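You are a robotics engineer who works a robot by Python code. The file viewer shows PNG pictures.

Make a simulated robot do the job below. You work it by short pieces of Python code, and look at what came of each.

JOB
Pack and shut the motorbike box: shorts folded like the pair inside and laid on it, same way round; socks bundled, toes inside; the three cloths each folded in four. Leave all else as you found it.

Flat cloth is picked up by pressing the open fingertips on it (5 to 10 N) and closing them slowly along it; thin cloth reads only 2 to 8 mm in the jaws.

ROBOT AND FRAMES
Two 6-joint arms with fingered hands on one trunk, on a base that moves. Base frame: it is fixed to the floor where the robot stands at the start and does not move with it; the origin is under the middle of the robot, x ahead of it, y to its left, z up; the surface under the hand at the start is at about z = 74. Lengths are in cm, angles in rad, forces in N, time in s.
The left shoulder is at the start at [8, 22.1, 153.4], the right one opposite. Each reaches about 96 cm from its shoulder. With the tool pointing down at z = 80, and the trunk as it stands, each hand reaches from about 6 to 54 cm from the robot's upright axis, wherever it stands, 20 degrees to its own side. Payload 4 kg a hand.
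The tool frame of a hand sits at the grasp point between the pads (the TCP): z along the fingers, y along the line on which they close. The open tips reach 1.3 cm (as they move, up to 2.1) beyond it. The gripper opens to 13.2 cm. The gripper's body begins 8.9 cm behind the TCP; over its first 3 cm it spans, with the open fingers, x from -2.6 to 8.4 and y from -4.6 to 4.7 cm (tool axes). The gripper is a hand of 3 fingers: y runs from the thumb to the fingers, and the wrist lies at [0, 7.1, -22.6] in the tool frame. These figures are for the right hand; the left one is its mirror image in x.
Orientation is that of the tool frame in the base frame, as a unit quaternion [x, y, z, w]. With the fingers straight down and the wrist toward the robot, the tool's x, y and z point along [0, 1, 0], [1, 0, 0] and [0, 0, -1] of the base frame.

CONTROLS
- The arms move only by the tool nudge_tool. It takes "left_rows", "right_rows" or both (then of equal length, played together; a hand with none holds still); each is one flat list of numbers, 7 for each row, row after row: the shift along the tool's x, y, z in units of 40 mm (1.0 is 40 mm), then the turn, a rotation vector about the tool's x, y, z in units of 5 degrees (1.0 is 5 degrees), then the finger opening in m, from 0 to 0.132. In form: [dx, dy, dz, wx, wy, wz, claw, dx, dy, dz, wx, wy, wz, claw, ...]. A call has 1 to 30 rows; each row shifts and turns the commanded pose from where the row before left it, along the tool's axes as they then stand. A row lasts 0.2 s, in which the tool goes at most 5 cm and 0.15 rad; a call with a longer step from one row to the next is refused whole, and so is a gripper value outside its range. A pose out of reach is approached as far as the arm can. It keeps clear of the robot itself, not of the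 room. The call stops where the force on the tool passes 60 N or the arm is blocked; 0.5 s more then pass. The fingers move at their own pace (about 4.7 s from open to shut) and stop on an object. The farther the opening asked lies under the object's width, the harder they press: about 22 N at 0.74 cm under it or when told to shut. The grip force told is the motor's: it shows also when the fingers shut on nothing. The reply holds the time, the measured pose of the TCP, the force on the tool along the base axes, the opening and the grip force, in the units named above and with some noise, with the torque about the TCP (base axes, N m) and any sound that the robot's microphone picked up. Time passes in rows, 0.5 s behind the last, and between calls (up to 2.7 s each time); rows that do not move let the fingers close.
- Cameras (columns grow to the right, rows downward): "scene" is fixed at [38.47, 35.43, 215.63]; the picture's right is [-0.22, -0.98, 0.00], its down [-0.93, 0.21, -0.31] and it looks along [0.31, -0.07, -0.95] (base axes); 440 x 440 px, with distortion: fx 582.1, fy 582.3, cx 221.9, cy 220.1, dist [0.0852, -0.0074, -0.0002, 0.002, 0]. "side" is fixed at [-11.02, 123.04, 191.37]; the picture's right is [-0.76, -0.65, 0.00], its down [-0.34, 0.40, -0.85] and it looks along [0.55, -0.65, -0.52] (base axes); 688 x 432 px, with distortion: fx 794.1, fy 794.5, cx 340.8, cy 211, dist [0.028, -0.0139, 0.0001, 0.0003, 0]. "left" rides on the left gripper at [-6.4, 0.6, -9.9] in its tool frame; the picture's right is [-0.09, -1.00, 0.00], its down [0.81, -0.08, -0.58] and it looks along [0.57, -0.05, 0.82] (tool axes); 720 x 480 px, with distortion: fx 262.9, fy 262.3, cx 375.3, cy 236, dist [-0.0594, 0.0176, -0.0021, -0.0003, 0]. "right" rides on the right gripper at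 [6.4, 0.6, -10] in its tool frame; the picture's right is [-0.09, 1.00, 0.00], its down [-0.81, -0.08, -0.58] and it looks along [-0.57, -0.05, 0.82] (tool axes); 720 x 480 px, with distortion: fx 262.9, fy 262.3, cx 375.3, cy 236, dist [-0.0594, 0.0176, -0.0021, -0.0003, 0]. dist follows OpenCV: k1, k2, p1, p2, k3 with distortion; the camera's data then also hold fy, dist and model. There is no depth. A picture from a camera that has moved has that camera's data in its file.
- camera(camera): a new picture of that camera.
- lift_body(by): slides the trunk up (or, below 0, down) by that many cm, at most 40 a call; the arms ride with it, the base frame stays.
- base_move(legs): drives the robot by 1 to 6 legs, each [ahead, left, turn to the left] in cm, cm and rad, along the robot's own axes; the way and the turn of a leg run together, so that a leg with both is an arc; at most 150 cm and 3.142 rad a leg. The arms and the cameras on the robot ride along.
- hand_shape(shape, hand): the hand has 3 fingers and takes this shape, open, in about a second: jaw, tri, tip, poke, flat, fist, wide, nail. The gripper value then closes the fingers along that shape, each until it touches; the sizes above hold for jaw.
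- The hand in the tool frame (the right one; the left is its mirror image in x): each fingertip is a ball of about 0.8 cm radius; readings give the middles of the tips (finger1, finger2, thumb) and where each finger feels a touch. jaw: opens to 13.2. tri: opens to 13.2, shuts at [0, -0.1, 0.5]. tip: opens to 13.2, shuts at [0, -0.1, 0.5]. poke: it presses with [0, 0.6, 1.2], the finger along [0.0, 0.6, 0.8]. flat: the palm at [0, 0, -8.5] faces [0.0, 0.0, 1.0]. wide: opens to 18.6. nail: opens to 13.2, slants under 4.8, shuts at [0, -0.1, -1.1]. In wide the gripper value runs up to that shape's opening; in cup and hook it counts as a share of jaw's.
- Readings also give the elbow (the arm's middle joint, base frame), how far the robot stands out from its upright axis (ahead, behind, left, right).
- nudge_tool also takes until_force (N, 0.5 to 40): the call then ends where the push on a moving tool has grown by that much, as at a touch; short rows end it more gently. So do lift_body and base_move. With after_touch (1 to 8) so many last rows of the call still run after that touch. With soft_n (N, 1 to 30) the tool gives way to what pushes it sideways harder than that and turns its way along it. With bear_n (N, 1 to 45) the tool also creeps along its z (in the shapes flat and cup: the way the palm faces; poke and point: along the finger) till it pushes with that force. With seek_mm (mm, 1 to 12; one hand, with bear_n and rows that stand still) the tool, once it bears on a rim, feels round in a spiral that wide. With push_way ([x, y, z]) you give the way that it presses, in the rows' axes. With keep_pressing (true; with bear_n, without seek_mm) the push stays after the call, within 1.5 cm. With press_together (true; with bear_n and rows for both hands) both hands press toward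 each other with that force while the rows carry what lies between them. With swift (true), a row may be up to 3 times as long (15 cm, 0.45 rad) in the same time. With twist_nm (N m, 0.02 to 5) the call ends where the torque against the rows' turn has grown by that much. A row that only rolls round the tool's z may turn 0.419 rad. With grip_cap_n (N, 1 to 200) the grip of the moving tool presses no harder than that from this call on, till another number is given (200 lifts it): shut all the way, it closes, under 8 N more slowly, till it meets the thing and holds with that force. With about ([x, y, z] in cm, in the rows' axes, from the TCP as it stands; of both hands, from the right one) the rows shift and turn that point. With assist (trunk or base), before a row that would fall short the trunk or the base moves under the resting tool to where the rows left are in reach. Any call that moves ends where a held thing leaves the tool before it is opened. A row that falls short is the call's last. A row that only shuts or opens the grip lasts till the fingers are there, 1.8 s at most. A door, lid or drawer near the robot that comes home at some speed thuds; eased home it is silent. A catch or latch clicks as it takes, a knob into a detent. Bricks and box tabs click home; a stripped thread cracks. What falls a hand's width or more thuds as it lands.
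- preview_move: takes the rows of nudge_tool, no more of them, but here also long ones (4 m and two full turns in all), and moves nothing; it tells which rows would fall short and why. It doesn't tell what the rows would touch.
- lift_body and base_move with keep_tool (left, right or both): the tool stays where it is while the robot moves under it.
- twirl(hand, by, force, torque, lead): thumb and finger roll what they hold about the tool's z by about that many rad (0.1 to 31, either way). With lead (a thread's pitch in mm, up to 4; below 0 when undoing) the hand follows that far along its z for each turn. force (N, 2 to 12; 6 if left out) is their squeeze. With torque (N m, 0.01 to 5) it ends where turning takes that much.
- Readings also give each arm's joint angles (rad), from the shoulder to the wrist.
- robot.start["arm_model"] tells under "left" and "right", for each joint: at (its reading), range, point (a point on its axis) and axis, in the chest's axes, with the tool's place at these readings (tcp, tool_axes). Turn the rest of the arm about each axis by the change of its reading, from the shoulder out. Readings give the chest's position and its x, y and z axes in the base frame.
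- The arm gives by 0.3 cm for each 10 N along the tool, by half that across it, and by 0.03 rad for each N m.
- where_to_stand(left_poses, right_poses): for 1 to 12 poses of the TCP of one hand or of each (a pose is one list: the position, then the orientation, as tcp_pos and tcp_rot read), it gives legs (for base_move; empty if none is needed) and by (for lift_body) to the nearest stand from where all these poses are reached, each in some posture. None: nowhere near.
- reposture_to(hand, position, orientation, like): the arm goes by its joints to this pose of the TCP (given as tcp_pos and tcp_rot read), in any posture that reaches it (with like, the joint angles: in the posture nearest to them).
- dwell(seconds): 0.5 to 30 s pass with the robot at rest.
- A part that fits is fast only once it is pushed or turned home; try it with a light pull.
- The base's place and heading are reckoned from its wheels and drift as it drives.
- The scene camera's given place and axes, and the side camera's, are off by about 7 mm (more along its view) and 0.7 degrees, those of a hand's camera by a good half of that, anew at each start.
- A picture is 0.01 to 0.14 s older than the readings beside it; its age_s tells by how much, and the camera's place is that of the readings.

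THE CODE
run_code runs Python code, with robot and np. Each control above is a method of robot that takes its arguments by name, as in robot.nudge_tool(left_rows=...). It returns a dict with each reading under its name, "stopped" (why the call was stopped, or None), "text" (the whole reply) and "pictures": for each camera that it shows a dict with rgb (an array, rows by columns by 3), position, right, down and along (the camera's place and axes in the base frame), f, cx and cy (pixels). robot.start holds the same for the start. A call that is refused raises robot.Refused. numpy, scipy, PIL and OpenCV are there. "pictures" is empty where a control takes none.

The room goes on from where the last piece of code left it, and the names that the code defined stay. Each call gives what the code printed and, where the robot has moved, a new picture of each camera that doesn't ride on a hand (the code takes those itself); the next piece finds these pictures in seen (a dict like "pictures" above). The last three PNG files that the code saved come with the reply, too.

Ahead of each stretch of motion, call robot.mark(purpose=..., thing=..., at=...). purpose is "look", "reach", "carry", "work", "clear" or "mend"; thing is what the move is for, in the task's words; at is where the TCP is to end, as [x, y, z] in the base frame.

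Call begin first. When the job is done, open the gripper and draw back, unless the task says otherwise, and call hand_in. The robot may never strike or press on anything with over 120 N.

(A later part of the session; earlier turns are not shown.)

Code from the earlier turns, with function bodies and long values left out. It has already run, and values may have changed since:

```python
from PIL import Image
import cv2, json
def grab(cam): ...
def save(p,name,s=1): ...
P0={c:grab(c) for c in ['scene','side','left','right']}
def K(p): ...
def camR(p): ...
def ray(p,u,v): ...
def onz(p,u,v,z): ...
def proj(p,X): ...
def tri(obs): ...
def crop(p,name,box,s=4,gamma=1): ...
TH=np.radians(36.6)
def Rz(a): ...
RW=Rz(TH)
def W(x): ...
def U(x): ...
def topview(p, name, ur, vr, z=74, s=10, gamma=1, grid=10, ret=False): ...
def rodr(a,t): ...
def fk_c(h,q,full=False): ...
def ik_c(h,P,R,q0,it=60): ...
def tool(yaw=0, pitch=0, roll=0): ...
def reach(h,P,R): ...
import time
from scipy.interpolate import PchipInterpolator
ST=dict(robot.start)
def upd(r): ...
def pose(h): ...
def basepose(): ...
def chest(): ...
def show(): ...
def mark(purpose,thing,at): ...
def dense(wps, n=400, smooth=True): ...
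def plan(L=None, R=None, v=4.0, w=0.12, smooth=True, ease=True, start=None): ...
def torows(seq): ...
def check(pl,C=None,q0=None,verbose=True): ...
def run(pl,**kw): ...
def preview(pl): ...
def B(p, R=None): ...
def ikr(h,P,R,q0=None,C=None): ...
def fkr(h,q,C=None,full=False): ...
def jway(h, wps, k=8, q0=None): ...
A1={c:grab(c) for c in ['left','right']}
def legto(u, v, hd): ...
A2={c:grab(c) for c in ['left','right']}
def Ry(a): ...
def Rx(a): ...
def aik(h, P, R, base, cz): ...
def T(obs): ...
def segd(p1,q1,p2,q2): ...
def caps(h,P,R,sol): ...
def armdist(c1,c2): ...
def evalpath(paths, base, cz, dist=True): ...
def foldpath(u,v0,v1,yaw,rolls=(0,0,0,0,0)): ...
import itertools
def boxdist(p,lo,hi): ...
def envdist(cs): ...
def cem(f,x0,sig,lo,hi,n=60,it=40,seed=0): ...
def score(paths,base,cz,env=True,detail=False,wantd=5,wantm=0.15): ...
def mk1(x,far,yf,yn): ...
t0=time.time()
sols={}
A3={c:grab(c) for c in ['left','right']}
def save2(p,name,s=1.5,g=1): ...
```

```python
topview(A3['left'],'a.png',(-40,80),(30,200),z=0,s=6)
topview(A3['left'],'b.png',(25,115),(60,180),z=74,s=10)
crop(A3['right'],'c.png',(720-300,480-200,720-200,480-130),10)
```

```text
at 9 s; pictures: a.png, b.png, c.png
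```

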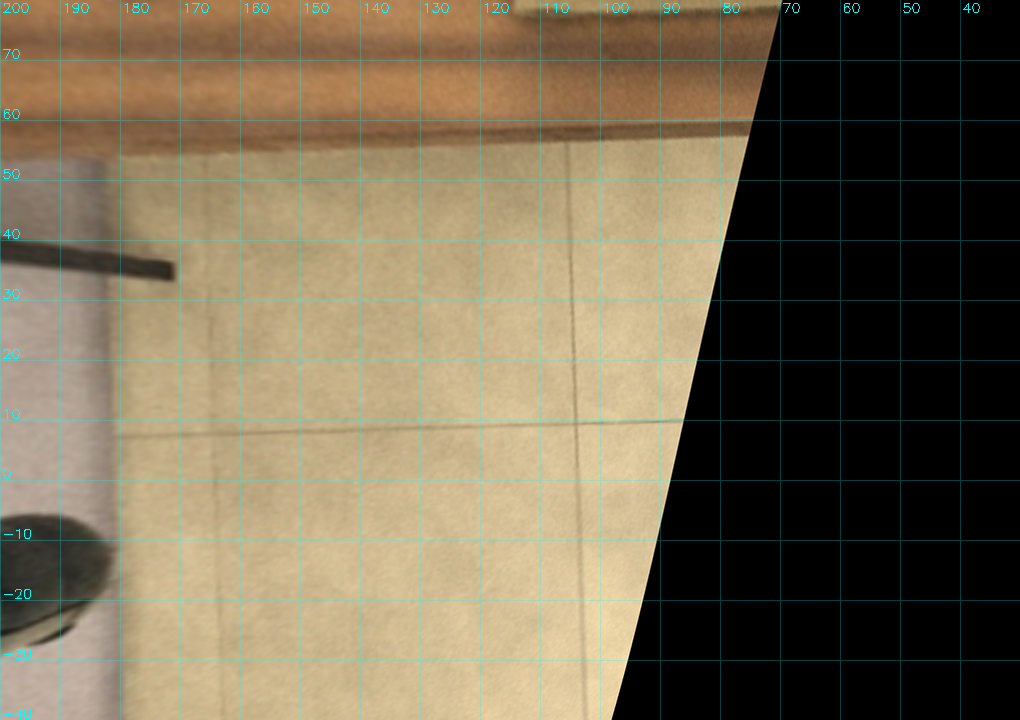

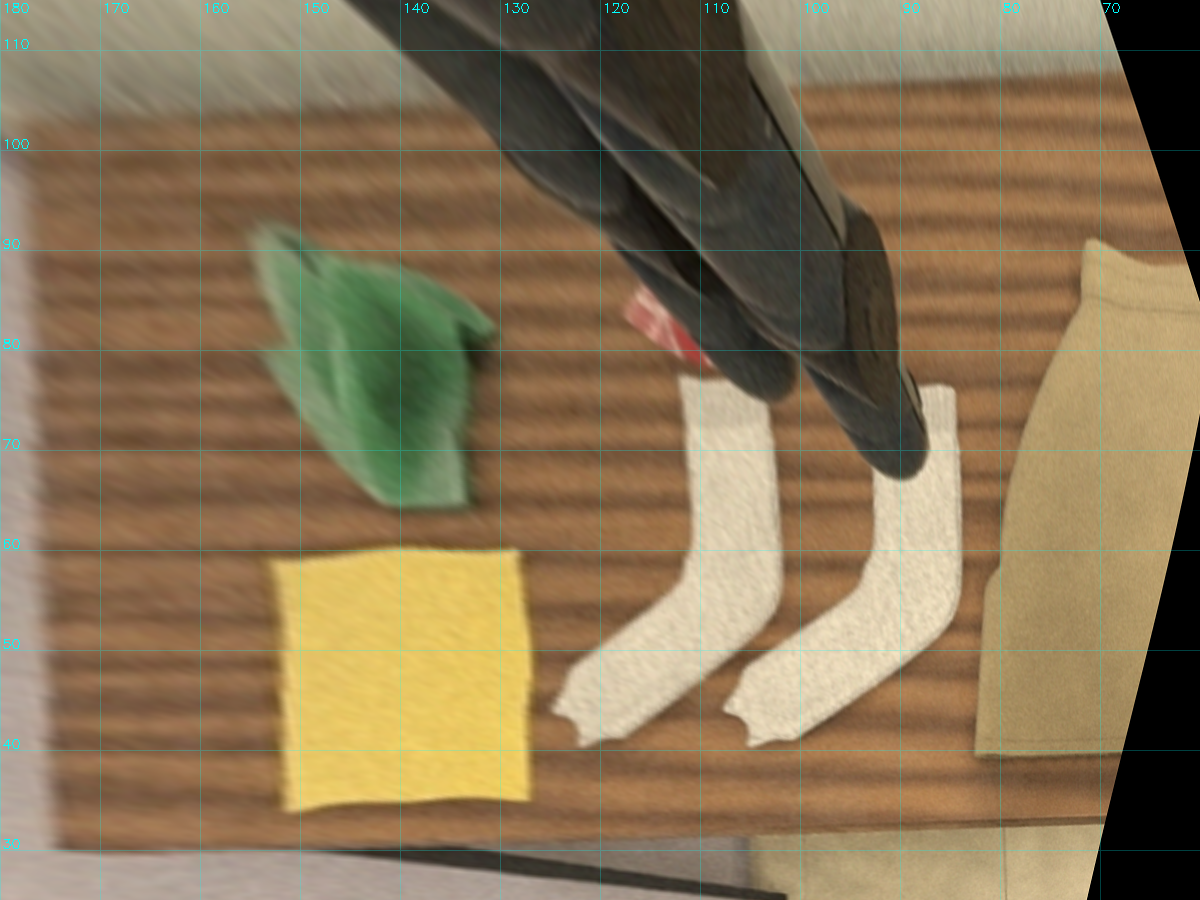

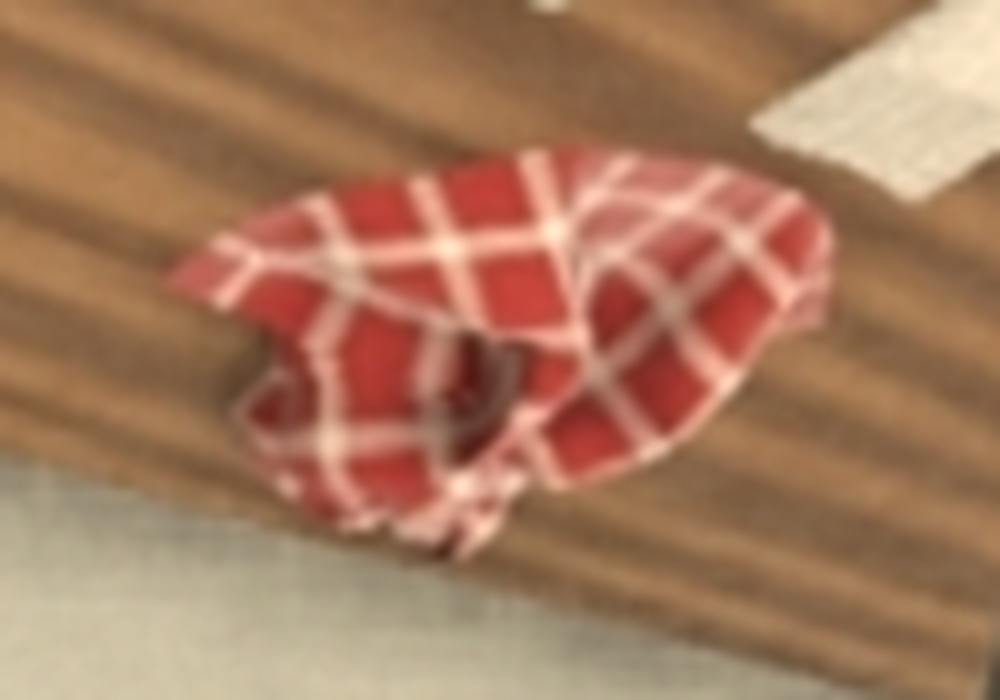

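```python
T0=np.zeros(3)
def W(x): return (np.array(x,float)-T0)@RW.T
def U(x): return np.array(x,float)@RW+T0
def UV(x): return np.array(x,float)@RW
def basepose():
    x,y,a=ST['robot x, y, heading'];p=U([x,y,0]);return np.array([p[0],p[1],np.degrees(a-TH)])
def toroom(p):
    q=dict(p);q['position']=U(p['position'])
    for k in('right','down','along'): q[k]=UV(p[k])
    q['raw']=p;return q
for Pn in(P0,A1,A2,A3):
    for c in list(Pn): Pn[c]=toroom(Pn[c])
def grab(cam):
    r=robot.camera(camera=cam);p=toroom(r['pictures'][cam])
    if cam in('left','right'): p['tool']=pose(cam);p['tips']=np.array(ST[cam+'_fingertips'])
    return p
def topview(p,name,ur,vr,z=74,s=10,gamma=1,grid=10,ret=False):
    us=np.arange(ur[1],ur[0],-1/s); vs=np.arange(vr[1],vr[0],-1/s)
    VV,UU=np.meshgrid(vs,us)
    X=np.stack([UU.ravel(),VV.ravel(),np.full(UU.size,z)],1)
    c=(X-np.array(p['position']))@camR(p)
    zz=np.maximum(c[:,2],1e-6); x=c[:,0]/zz;y=c[:,1]/zz;r2=x*x+y*y
    k1,k2,p1,p2,k3=p['dist']
    f=1+k1*r2+k2*r2*r2
    xd=x*f+2*p1*x*y+p2*(r2+2*x*x); yd=y*f+p1*(r2+2*y*y)+2*p2*x*y
    mx=(p['f']*xd+p['cx']); my=(p['fy']*yd+p['cy'])
    bad=(c[:,2]<=0)|(r2>4.5); mx[bad]=-10;my[bad]=-10
    a=np.asarray(p['rgb']).astype(float); a=(255*(a/255)**gamma).astype(np.uint8)
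    im=cv2.remap(a,mx.reshape(UU.shape).astype(np.float32),my.reshape(UU.shape).astype(np.float32),cv2.INTER_CUBIC)
    if grid:
        ov=im.copy()
        for u in np.arange(np.ceil(ur[0]/grid)*grid,ur[1],grid):
            y=int(round((ur[1]-u)*s)); cv2.line(ov,(0,y),(im.shape[1],y),(0,255,255),1)
        for v in np.arange(np.ceil(vr[0]/grid)*grid,vr[1]+.01,grid):
            x=int(round((vr[1]-v)*s)); cv2.line(ov,(x,0),(x,im.shape[0]),(0,255,255),1)
        im=cv2.addWeighted(ov,0.25,im,0.75,0)
        for u in np.arange(np.ceil(ur[0]/grid)*grid,ur[1],grid):
            y=int(round((ur[1]-u)*s)); cv2.putText(im,'%d'%u,(2,y-2),0,0.45,(0,255,255),1)
        for v in np.arange(np.ceil(vr[0]/grid)*grid,vr[1]+.01,grid):
            x=int(round((vr[1]-v)*s)); cv2.putText(im,'%d'%v,(x+2,12),0,0.45,(0,255,255),1)
    if name: Image.fromarray(im).save(name)
    if ret: return im
def reloc(now,true,pics=()):
    # points as measured now -> where they belong; changes the room frame
    global TH,RW,T0
    a=np.array(now,float);b=np.array(true,float);ca,cb=a.mean(0),b.mean(0)
    H=(a-ca).T@(b-cb);t=np.arctan2(H[0,1]-H[1,0],H[0,0]+H[1,1]);M=Rz(t);d=np.r_[cb,0]-M@np.r_[ca,0]
    print('reloc deg',round(np.degrees(t),2),'shift at pts',cb-ca,'res',np.abs((np.c_[a,0*a[:,0]]@M.T+d)[:,:2]-b).max().round(2))
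    TH=TH-t;RW=Rz(TH);T0=M@T0+d
    for p in pics:
        p['position']=M@p['position']+d
        for k in('right','down','along'): p[k]=M@p[k]
        if 'tool' in p: p['tool']=(M@p['tool'][0]+d,M@p['tool'][1])
def show():
    print('t',ST['clock'],'stopped',ST['stopped'],'base',basepose(),'chest z',ST['chest position'][2])
    for h in('left','right'):
        p,R=pose(h)
        print(' ',h,p,'y',R[:,1],'z',R[:,2],'gap',ST[h+'_finger_gap'],'grip',ST[h+'_grasp_force'],'F',UV(ST[h+'_force']),'q',np.array(ST[h+'_joint angles']),'tips',ST[h+'_fingertips'])
    known=('clock','left_','right_','trunk','robot x','stands out','chest','left joints','right joints')
    for l in ST['text'].split('\n'):
        if not l.startswith(known) or 'touch' in l: print('  >',l)
reloc([(88.9,72.2),(89.5,31.8),(58.8,50.8),(39.6,53.8),(39.8,47)],[(89.8,70.1),(89.6,30.1),(59.4,49.8),(40.5,53.1),(40.5,46.3)],A3.values())
print(basepose())
# fingertip projection check
ims=[]
for h in('left','right'):
    p=A3[h];P,R=pose(h);im=np.array(p['rgb']).copy();im=cv2.resize(im,None,fx=2,fy=2,interpolation=cv2.INTER_CUBIC)
    for t in ST[h+'_fingertips']:
        X=P+R@np.array(t);uv=proj(p,X)[0];r=0.8/np.linalg.norm(X-p['position'])*263
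        cv2.circle(im,(int(uv[0]*2),int(uv[1]*2)),int(r*2),(255,0,0),1)
    ims.append(im[280:560,330:1240])
Image.fromarray(np.vstack(ims)).resize((1365,840)).save('a.png')
BS=(19.5,46.6,40);CZ=148.3
def rel(P,R,base,dz=0):  # pose meant for another stand -> same body-relative pose at the present stand
    M=Rz(np.radians(base[2]));return B(M.T@(np.array(P,float)-[base[0],base[1],0])+[0,0,dz],M.T@R)
gL=(np.array([45,77,86.]),tool(86));gR=(np.array([83,66,87.]),tool(-95,5))
qL=aik('left',*gL,BS,CZ)[0][0];qR=aik('right',*gR,BS,CZ)[0][0];print(qL,qR)
dz=ST['chest position'][2]-CZ
L=jway('left',[(*rel(*gL,BS,dz),5.0,qL)],k=12);R=jway('right',[(*rel(*gR,BS,dz),5.0,qR)],k=12)
pl=plan(L=L,R=R,w=0.14);Q=check(pl);preview(pl)
for h in pl: print(h,np.array([x[0] for x in pl[h]])[::3])
def planclear(pl,Q):
    C={}
    for h in pl:
        C[h]=[]
        for (p,r,g),q in zip(pl[h],Q[h]):
            _,_,pts=fkr(h,q,full=True);C[h].append(caps(h,p,r,(q,0,pts[3],pts[5],pts[1])))
        print(h,'box/lid clearance',round(min(envdist(c) for c in C[h]),1),'lowest',round(min(x[0][2] for x in pl[h]),1),'max u',round(max(max(c[2][0][0],c[3][1][0]) for c in C[h]),1))
    for h in('left','right'):
        if h not in C:
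            q=ST[h+'_joint angles'];_,_,pts=fkr(h,q,full=True);C[h]=[caps(h,*pose(h),(q,0,pts[3],pts[5],pts[1]))]*len(next(iter(C.values())))
    print('arm-arm',round(min(armdist(a,b) for a,b in zip(C['left'],C['right'])),1))
planclear(pl,Q)
```

```text
reloc deg -1.34 shift at pts [ 0.64 -1.24] res 0.26
[ 0.11 22.55 39.7 ]
[-0.28 -0.02  0.    1.65  0.65 -1.93  1.22] [ 0.16  0.25  0.    1.33  0.57 -1.14  2.04]
left 31 rows; bad [] 
   qmin [-0.26 -0.02  0.    1.64 -0.64 -1.98 -1.09] qmax [-0.1   0.1   0.    1.85  0.65 -1.93  1.2 ] maxstep 0.09
right 31 rows; bad [] 
   qmin [-0.26  0.01  0.    1.34 -0.78 -1.91 -1.55] qmax [ 0.16  0.25  0.    2.01  0.56 -1.13  2.05] maxstep 0.15
every row is in reach
left fingertips at the last pose, as now bent (base frame): [[-14.6, 65.2, 90.8], [-16.7, 63.9, 90.8], [-7.7, 51.9, 90.6]]
right fingertips at the last pose, as now bent (base frame): [[31.0, 66.9, 92.0], [29.0, 65.5, 91.7], [21.3, 78.3, 91.8]]
left [[ 25.43  74.7  103.13]
 [ 27.54  73.36 101.76]
 [ 29.39  71.69 100.3 ]
 [ 30.53  69.95  98.91]
 [ 31.05  68.12  97.54]
 [ 31.08  66.17  96.17]
 [ 30.66  64.03  94.83]
 [ 29.88  61.67  93.58]
 [ 28.81  59.08  92.49]
 [ 27.5   56.29  91.66]
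 [ 26.03  53.33  91.18]]
right [[ 49.83  37.68 105.09]
 [ 52.93  41.61 104.15]
 [ 56.69  44.95 103.8 ]
 [ 60.35  46.56 103.68]
 [ 63.62  46.56 103.25]
 [ 66.18  45.4  102.16]
 [ 67.76  43.68 100.36]
 [ 68.04  41.98  98.05]
 [ 67.44  40.8   95.62]
 [ 65.91  40.69  93.52]
 [ 64.05  41.37  92.26]]
left box/lid clearance 36.9 lowest 91.1 max u 30.3
right box/lid clearance 20.2 lowest 92.1 max u 66.6
arm-arm 19.3
at 9 s; pictures: scene, side, a.png
```

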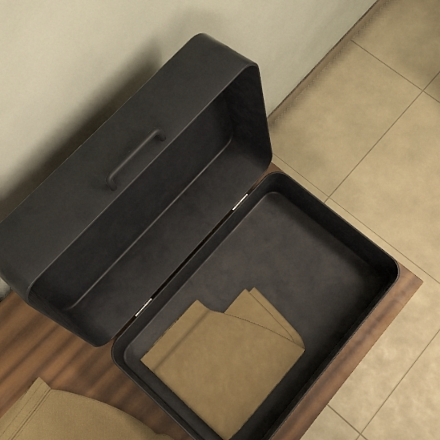

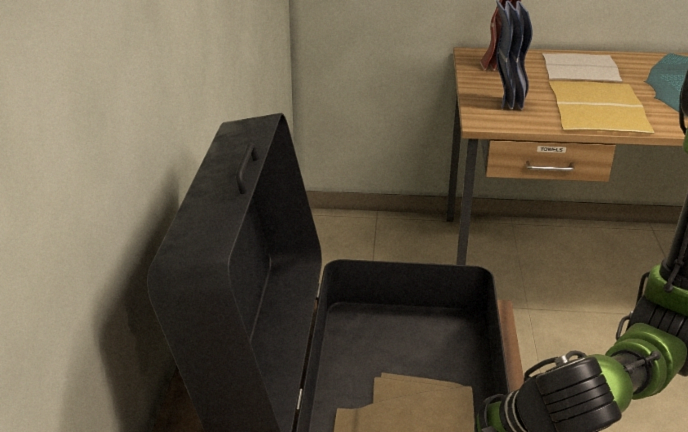

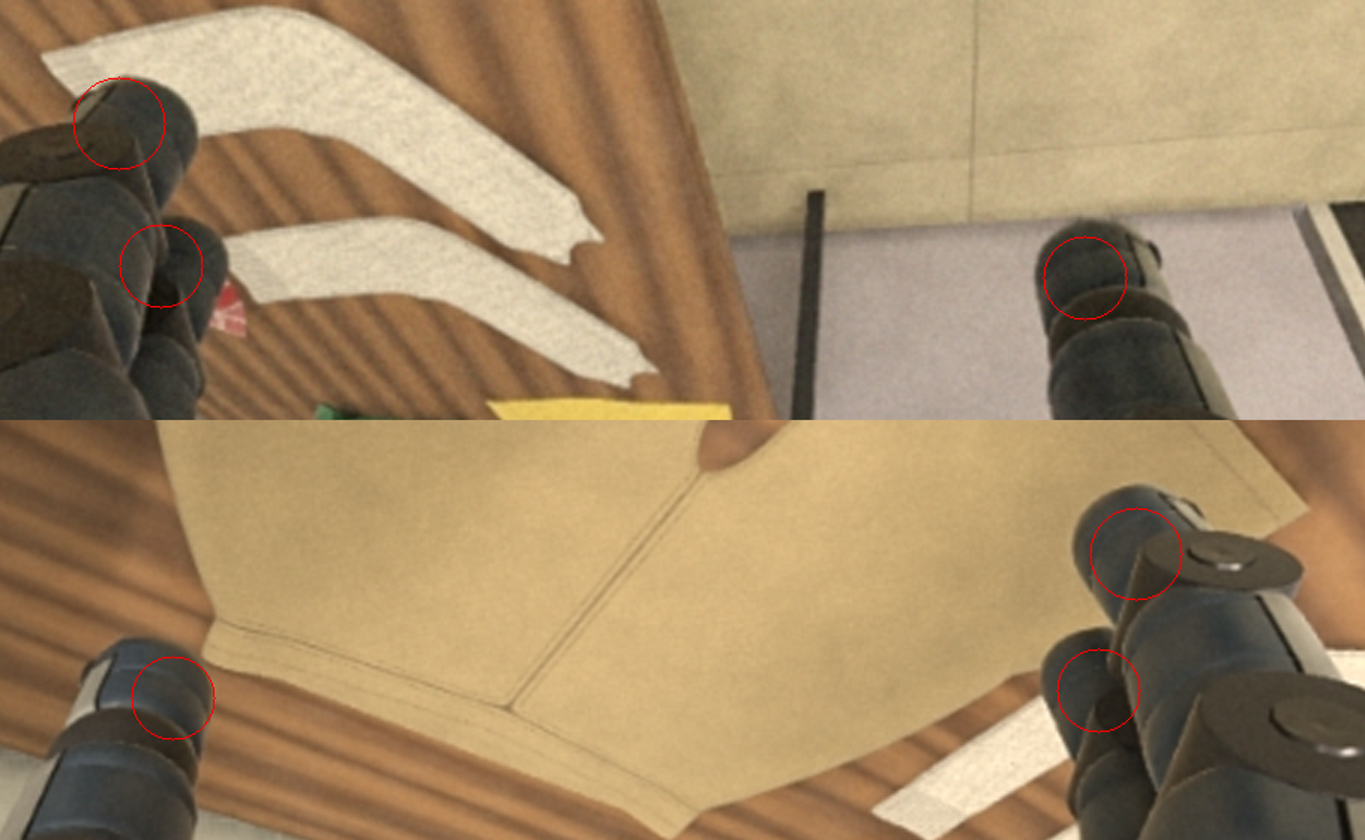

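```python
pl=plan(L=L,R=R,w=0.146);print(len(pl['left'])-1)
mark('reach','shorts',gL[0])
run(pl);show()
A4={c:grab(c) for c in ['left','right']}
save2(A4['left'],'a.png');save2(A4['right'],'b.png')
```

```text
30
t 16.5 stopped None base [ 0.11 22.55 39.7 ] chest z 153.43
  left [25.75 52.92 91.11] y [0.08 1.   0.  ] z [ 0.  0. -1.] gap 4.94 grip 0.1 F [-2.82 -0.21  1.9 ] q [-0.27 -0.02  0.    1.64  0.64 -1.93  1.2 ] tips [[-1.19, 3.31, 0.65], [1.21, 3.25, 0.62], [-0.05, -3.39, 0.36]]
  right [63.75 41.62 92.17] y [-0.1  -1.   -0.01] z [ 0.09  0.   -1.  ] gap 4.92 grip 0.1 F [ 0.33 -0.39  0.4 ] q [ 0.16  0.25  0.    1.34  0.57 -1.13  2.04] tips [[1.24, 3.25, 0.49], [-1.23, 3.32, 0.49], [-0.05, -3.41, 0.46]]
at 16 s; pictures: scene, side, a.png, b.png
```

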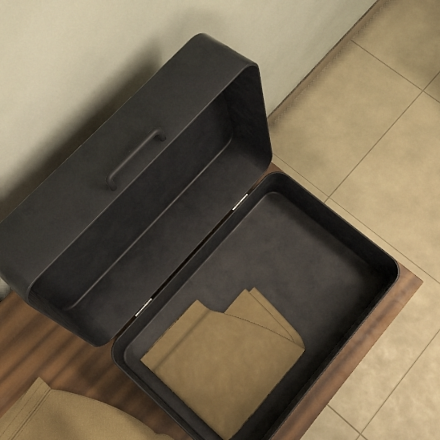

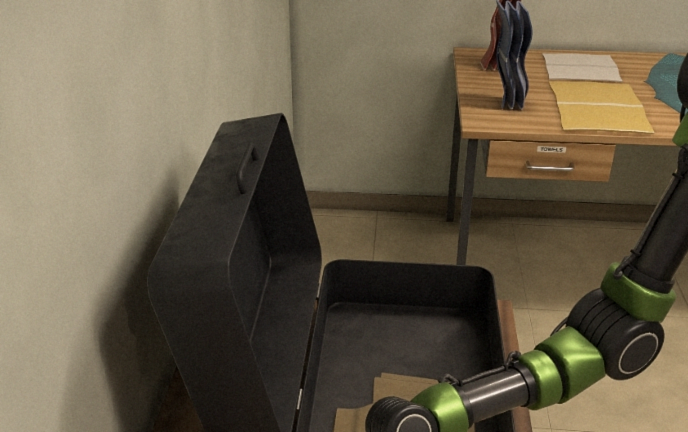

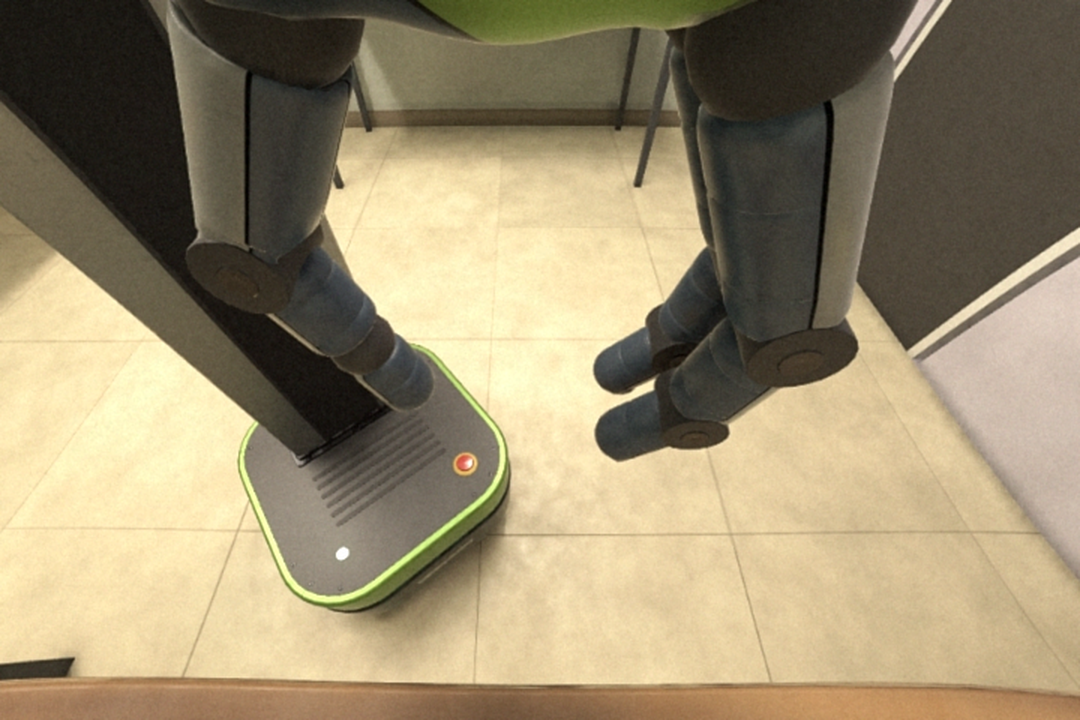

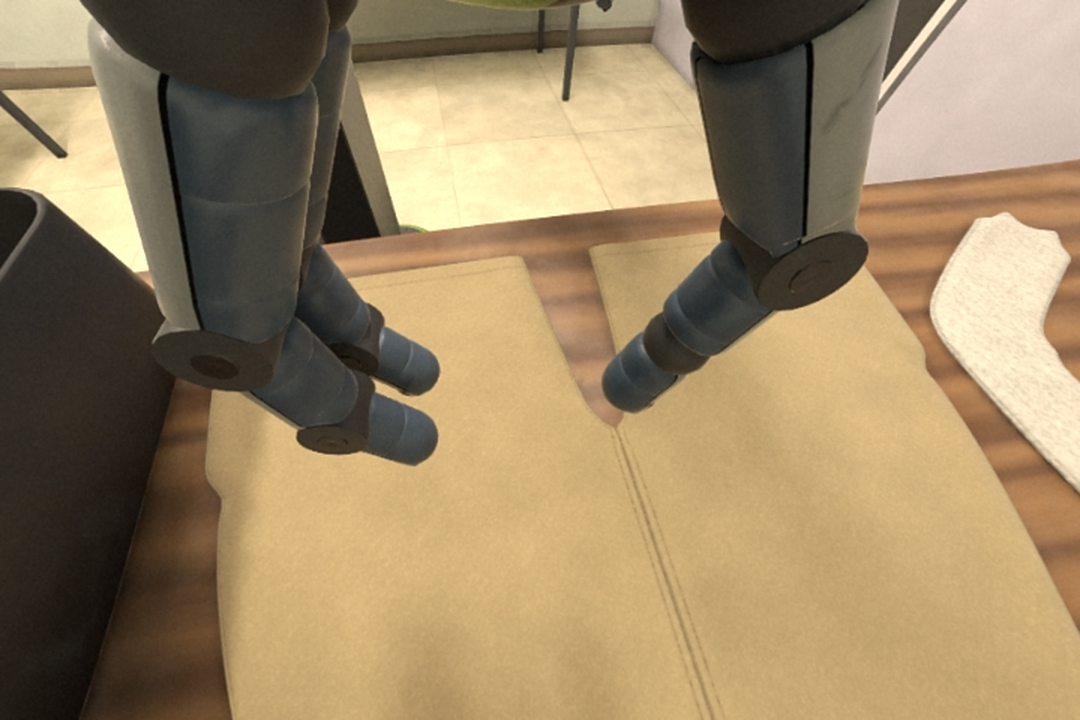

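```python
upd(robot.base_move(legs=[legto(*BS)]));show()
upd(robot.lift_body(by=CZ-ST['chest position'][2]));show()
A5={c:grab(c) for c in ['left','right']}
save2(A5['left'],'a.png');save2(A5['right'],'b.png')
def multitop(ps,name,ur,vr,z=74,s=10,grid=5,gamma=1):
    Image.fromarray(np.hstack([topview(p,None,ur,vr,z,s,gamma,grid,True) for p in ps])).save(name)
multitop([A5['left'],A5['right']],'c.png',(30,95),(40,100),s=12)
def intool(p,u,v,x):
    P,R=p['tool'];o=R.T@(p['position']-P);d=R.T@ray(p,u,v);return o+d*(x-o[0])/d[0]
p=A4['right']
for nm,(a,b),x in[('thumb joint',(812,272),1.2),('thumb edge',(868,250),1.2),('finger joint',(215,365),2.4),('finger edge',(150,345),2.4),('finger j2',(328,438),2.2)]:
    print(nm,intool(p,720-a/1.5,480-b/1.5,x))
```

```text
t 19.4 stopped None base [19.32 46.11 39.93] chest z 153.43
  left [45.35 77.   91.07] y [ 0.08  1.   -0.  ] z [ 0. -0. -1.] gap 4.94 grip 0.0 F [-2.85 -0.57  2.5 ] q [-0.27 -0.02  0.    1.64  0.64 -1.93  1.2 ] tips [[-1.19, 3.31, 0.65], [1.21, 3.25, 0.62], [-0.05, -3.39, 0.36]]
  right [83.38 65.81 92.12] y [-0.09 -1.   -0.01] z [ 0.09  0.   -1.  ] gap 4.92 grip 0.0 F [-0.3   0.11  0.  ] q [ 0.16  0.25  0.    1.33  0.57 -1.13  2.04] tips [[1.24, 3.25, 0.49], [-1.23, 3.32, 0.49], [-0.05, -3.41, 0.46]]
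t 20.6 stopped None base [19.32 46.11 39.93] chest z 148.29
  left [45.31 76.92 86.04] y [0.08 1.   0.  ] z [ 0.  0. -1.] gap 4.94 grip 0.1 F [-2.42 -0.01  2.1 ] q [-0.27 -0.02  0.    1.64  0.64 -1.93  1.2 ] tips [[-1.19, 3.31, 0.65], [1.21, 3.25, 0.62], [-0.05, -3.39, 0.36]]
  right [83.36 65.76 87.12] y [-0.09 -1.   -0.01] z [ 0.09  0.   -1.  ] gap 4.92 grip 0.1 F [0.07 0.58 0.  ] q [ 0.16  0.25  0.    1.34  0.56 -1.13  2.04] tips [[1.24, 3.25, 0.49], [-1.23, 3.32, 0.49], [-0.05, -3.41, 0.46]]
thumb joint [ 1.2  -5.67 -4.84]
thumb edge [ 1.2  -6.51 -5.34]
finger joint [ 2.4   5.24 -4.77]
finger edge [ 2.4   5.86 -5.38]
finger j2 [ 2.2   4.7  -1.43]
at 21 s; pictures: scene, side, a.png, b.png, c.png
```

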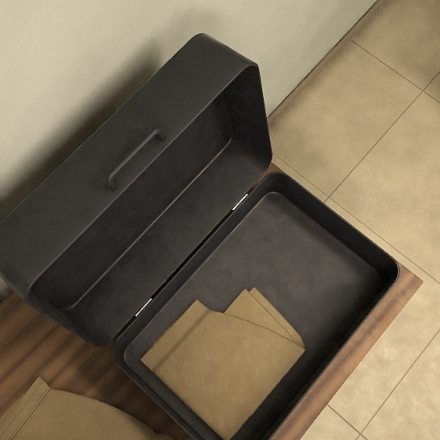

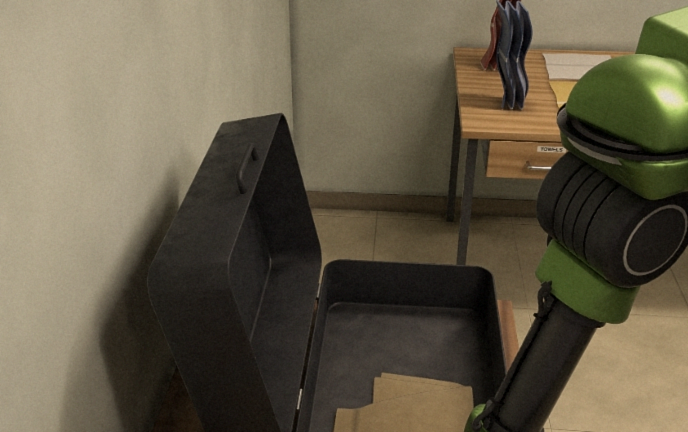

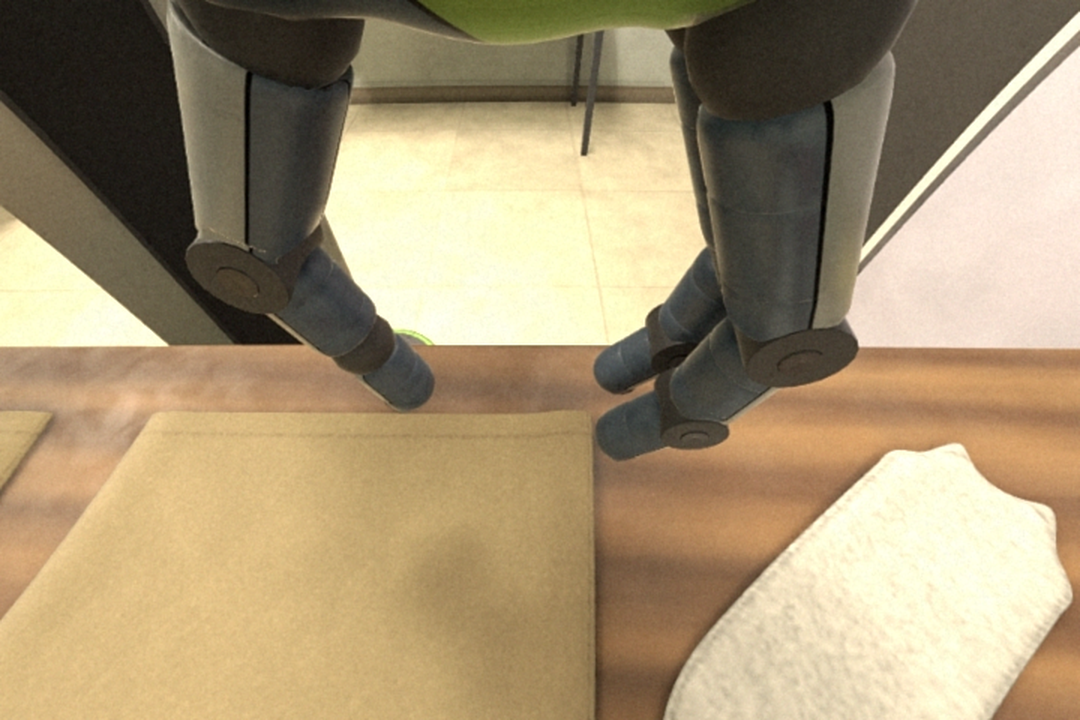

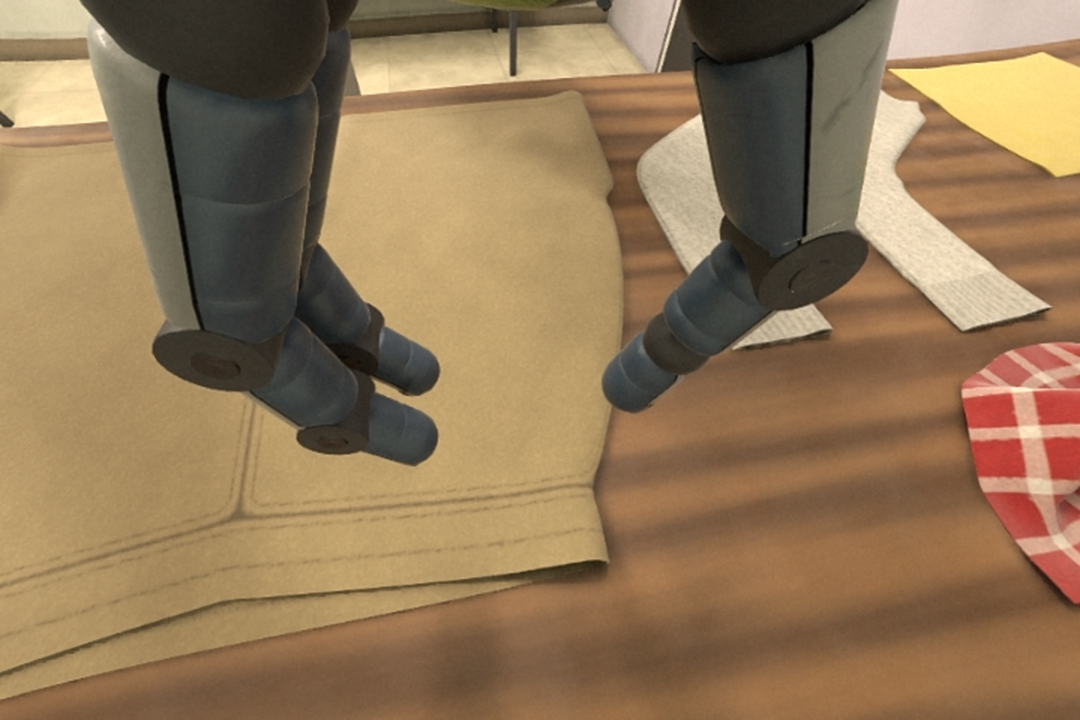

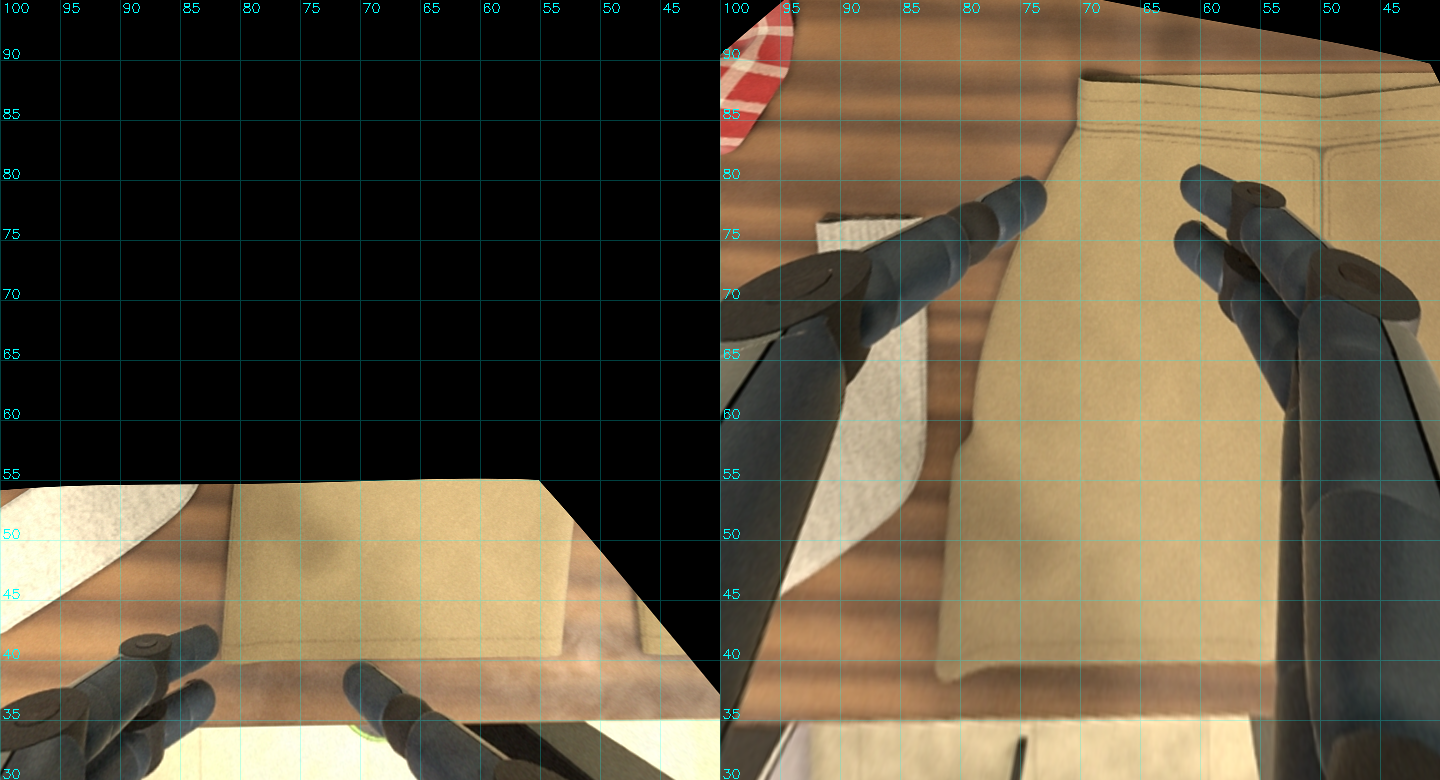

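```python
mark('reach','shorts',[43.8,77.7,75.6])
pl=plan(L=[(np.array([43.8,77.7,77.0]),tool(88),5)],R=[(np.array([84.8,66.5,77.0]),tool(-92),5)],v=3)
check(pl);run(pl)
def still(hs,gaps,**kw):
    return upd(robot.nudge_tool(**{h+'_rows':[x for g in gaps for x in(0,0,0,0,0,0,g/100)] for h in hs},**kw))
BOTH=('left','right')
show()
still(BOTH,[5]*8,bear_n=7,keep_pressing=True);show()
def look(n='a'):
    P={c:grab(c) for c in BOTH}
    Image.fromarray(np.hstack([np.asarray(P[c]['rgb'])[::-1,::-1] for c in BOTH])).save(n+'.png');return P
A6=look()
```

```text
left 5 rows; bad [] 
   qmin [-0.26 -0.02  0.    1.36  0.6  -1.93  1.04] qmax [-0.22 -0.    0.    1.64  0.65 -1.72  1.2 ] maxstep 0.08
right 5 rows; bad [] 
   qmin [ 0.16  0.25  0.    0.66  0.56 -1.13  1.71] qmax [ 0.18  0.5   0.    1.34  0.77 -0.91  2.05] maxstep 0.2
t 22.1 stopped None base [19.32 46.11 39.93] chest z 148.3
  left [43.72 77.73 76.98] y [ 0.04  1.   -0.  ] z [-0. -0. -1.] gap 4.94 grip 0.1 F [-2.11 -0.26  2.6 ] q [-0.23 -0.    0.    1.35  0.6  -1.71  1.03] tips [[-1.19, 3.31, 0.65], [1.21, 3.25, 0.62], [-0.05, -3.39, 0.36]]
  right [84.8  66.48 76.87] y [-0.04 -1.    0.  ] z [ 0. -0. -1.] gap 4.92 grip 0.2 F [-0.28 -0.03  0.3 ] q [ 0.18  0.5   0.    0.64  0.78 -0.89  1.7 ] tips [[1.24, 3.25, 0.49], [-1.23, 3.32, 0.49], [-0.05, -3.41, 0.46]]
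t 24.0 stopped None base [19.31 46.1  39.93] chest z 148.31
  left [43.7  77.68 76.33] y [ 0.04  1.   -0.  ] z [-0. -0. -1.] gap 4.94 grip 0.1 F [-2.95 -0.37  2.4 ] q [-0.23  0.01  0.    1.32  0.6  -1.69  1.02] tips [[-1.19, 3.31, 0.65], [1.21, 3.25, 0.62], [-0.05, -3.39, 0.36]]
  right [84.88 66.59 75.63] y [-0.04 -1.    0.01] z [ 0.   -0.01 -1.  ] gap 5.04 grip 0.1 F [-2.37 -1.58  8.1 ] q [ 0.18  0.57  0.    0.47  0.83 -0.82  1.61] tips [[1.24, 3.25, 0.49], [-1.23, 3.32, 0.49], [-0.05, -3.41, 0.46]]
at 24 s; pictures: scene, side, a.png
```

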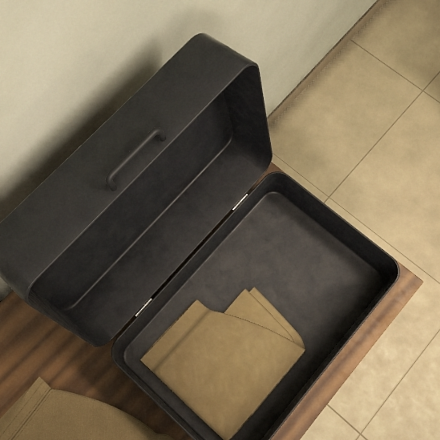

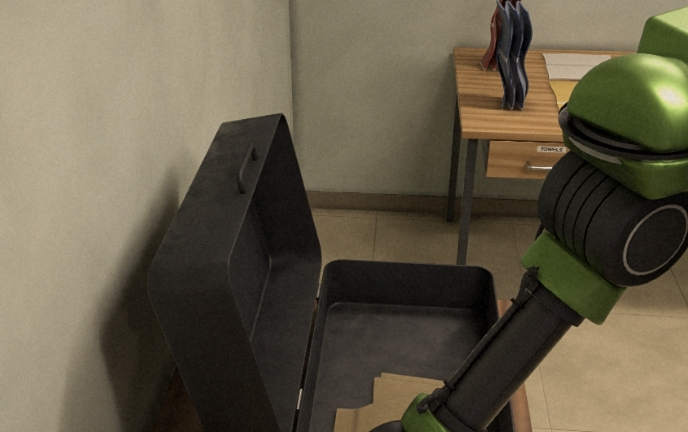

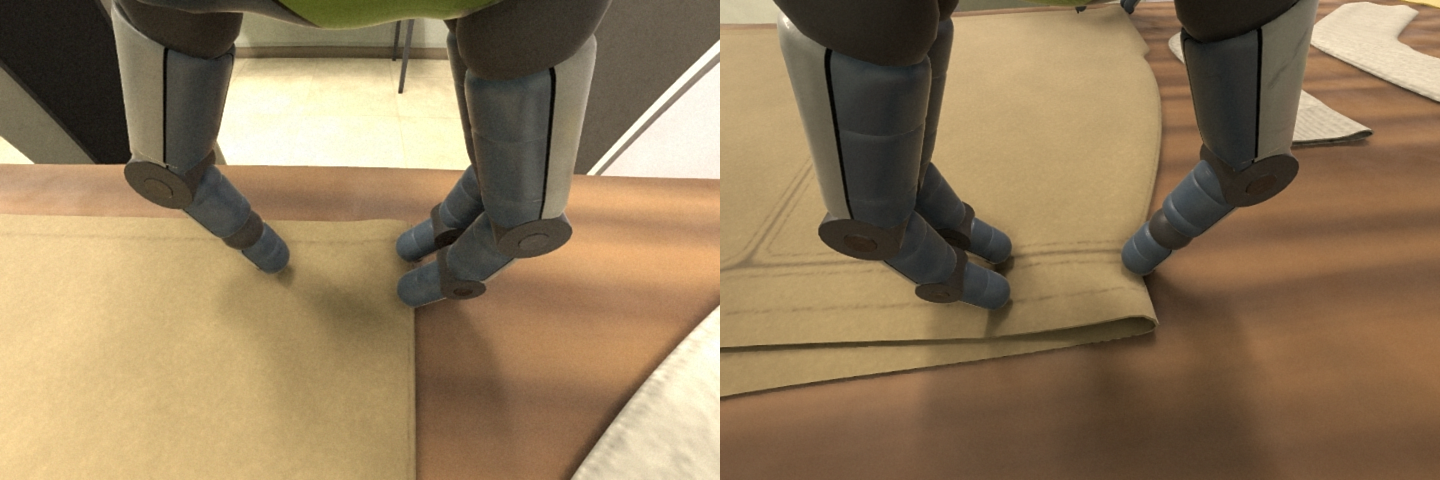

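```python
mark('work','shorts',[43.8,77.7,75.6])
gaps=[5,5,5,5,4.6,4.2,3.8,3.4,3.0,2.6,2.2,1.8,1.4,0,0]
lr=[[0,0,0,0,0,0,g/100] for g in gaps];rr=[list(r) for r in lr];lr[0][2]=0.4/4
upd(robot.nudge_tool(left_rows=[x for r in lr for x in r],right_rows=[x for r in rr for x in r],bear_n=8.5));show()
A7=look()
```

```text
t 31.6 stopped None base [19.31 46.1  39.93] chest z 148.31
  left [43.79 77.69 75.24] y [ 0.04  1.   -0.  ] z [-0. -0. -1.] gap 1.32 grip 22.5 F [-2.28 -1.14  8.6 ] q [-0.23  0.02  0.    1.27  0.6  -1.66  1.  ] tips [[-1.21, 0.82, 0.23], [1.21, 0.84, 0.15], [-0.02, -0.9, 0.07]]
  right [84.9  66.52 75.42] y [-0.04 -1.    0.  ] z [ 0. -0. -1.] gap 1.49 grip 22.3 F [-1.31 -2.66  8.1 ] q [ 0.18  0.59  0.    0.44  0.85 -0.81  1.58] tips [[1.2, 0.97, 0.29], [-1.26, 0.97, 0.36], [-0.01, -0.93, -0.02]]
at 32 s; pictures: scene, side, a.png
```

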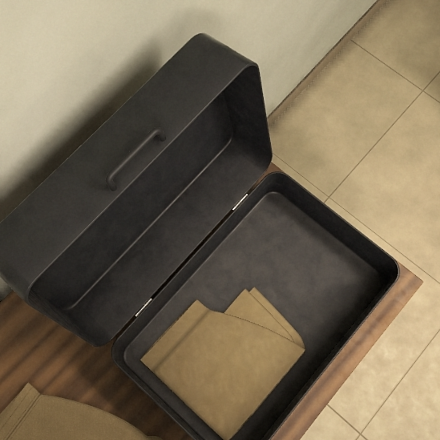

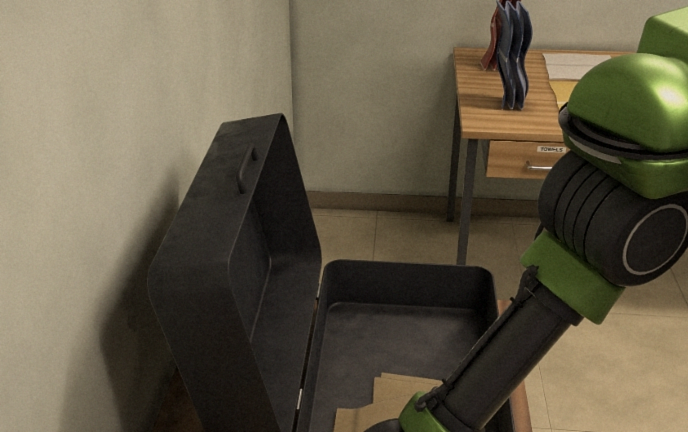

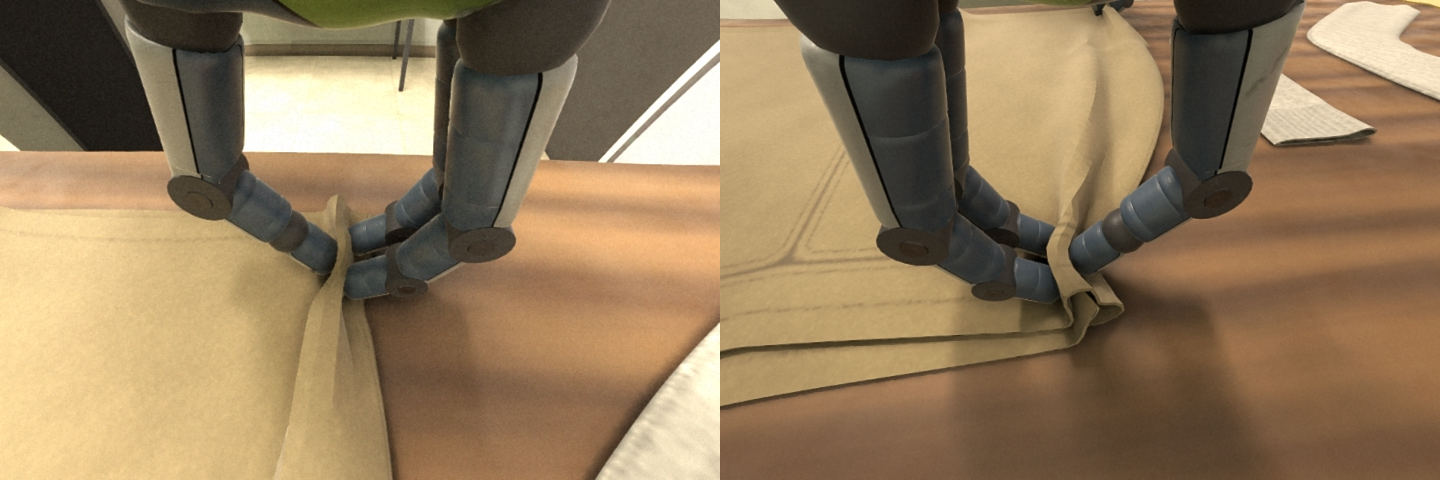

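```python
S7=grab('scene')
Image.fromarray(np.hstack([topview(p,None,(50,100),(5,50),74.5,10,1,5,True) for p in(P0['scene'],S7)]+[topview(A7['right'],None,(50,100),(40,85),74.5,10,1,5,True)])).save('a.png')
def fold1(x,ends=((84.5,39.3),(44.0,25.5)),S=np.linspace(0,1,9)):
    out={}
    for h,(u0,v0),(u1,v1),y,z in(('right',(84.9,66.5),ends[0],-92,x[0:5]),('left',(43.8,77.7),ends[1],88,x[5:10])):
        r=abs(v0-v1)/2;seq=[]
        for s in S:
            hh=float(PchipInterpolator([0,.1,.25,.5,.75,.9,1],[0,.28,.58,.92,.66,.34,0])(s))
            f=lambda a,b:float(PchipInterpolator([0,.5,1],[0,a,b])(s))
            seq.append((np.array([u0+(u1-u0)*s,v0+(v1-v0)*s,75.4+hh*r+2.0*s]),tool(y+z[0]*s,f(z[1],z[2]),f(z[3],z[4])),0))
        out[h]=seq
    return out
bp=basepose()
f=lambda x:score(fold1(x,S=np.linspace(0,1,5)),bp,148.3,wantm=0.12)+(((x-[0,0,0,10,20,0,0,0,0,5])/30)**2).sum()*0.3
c,x1=cem(f,[0]*10,[10]*10,[-35]*10,[35]*10,n=36,it=20)
d=score(fold1(x1),bp,148.3,detail=True);print(c,x1,d[1:4])
F=fold1(x1);pl=plan(L=F['left'][1:],R=F['right'][1:],v=3);Q=check(pl);planclear(pl,Q);preview(pl)
print([round(float(np.linalg.norm(a[0]-b[0])),1) for a,b in zip(pl['left'],pl['right'])])
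```

```text
2.098652948680212 [  3.42 -15.68  -5.44  14.27  22.86   7.76   1.56   2.94  -7.59   0.64] (np.float64(0.022761254494383987), np.float64(4.763398111971782), np.float64(2.547210778816577))
left 26 rows; bad [] 
   qmin [-1.56 -0.16  0.    0.95  0.5  -1.82  1.  ] qmax [-0.22  0.32  0.    2.13  0.85 -0.72  2.27] maxstep 0.16
right 26 rows; bad [] 
   qmin [ 0.18  0.36  0.    0.45  0.8  -1.69  1.03] qmax [ 0.91  0.58  0.    1.12  1.01 -0.82  1.78] maxstep 0.12
left box/lid clearance 4.9 lowest 75.2 max u 43.9
right box/lid clearance 2.3 lowest 75.4 max u 90.5
arm-arm 4.3
every row is in reach
left fingertips at the last pose, as now bent (base frame): [[20.0, 48.8, 77.0], [18.3, 47.2, 76.8], [20.3, 46.8, 77.0]]
right fingertips at the last pose, as now bent (base frame): [[44.4, 83.3, 76.3], [42.7, 81.7, 76.5], [42.5, 83.8, 77.5]]
[42.6, 42.5, 42.3, 42.2, 42.1, 42.0, 41.9, 41.9, 41.9, 42.0, 42.1, 42.2, 42.3, 42.4, 42.4, 42.3, 42.2, 42.2, 42.2, 42.2, 42.2, 42.2, 42.3, 42.4, 42.5, 42.7, 42.8]
at 32 s; pictures: scene, side, a.png
```

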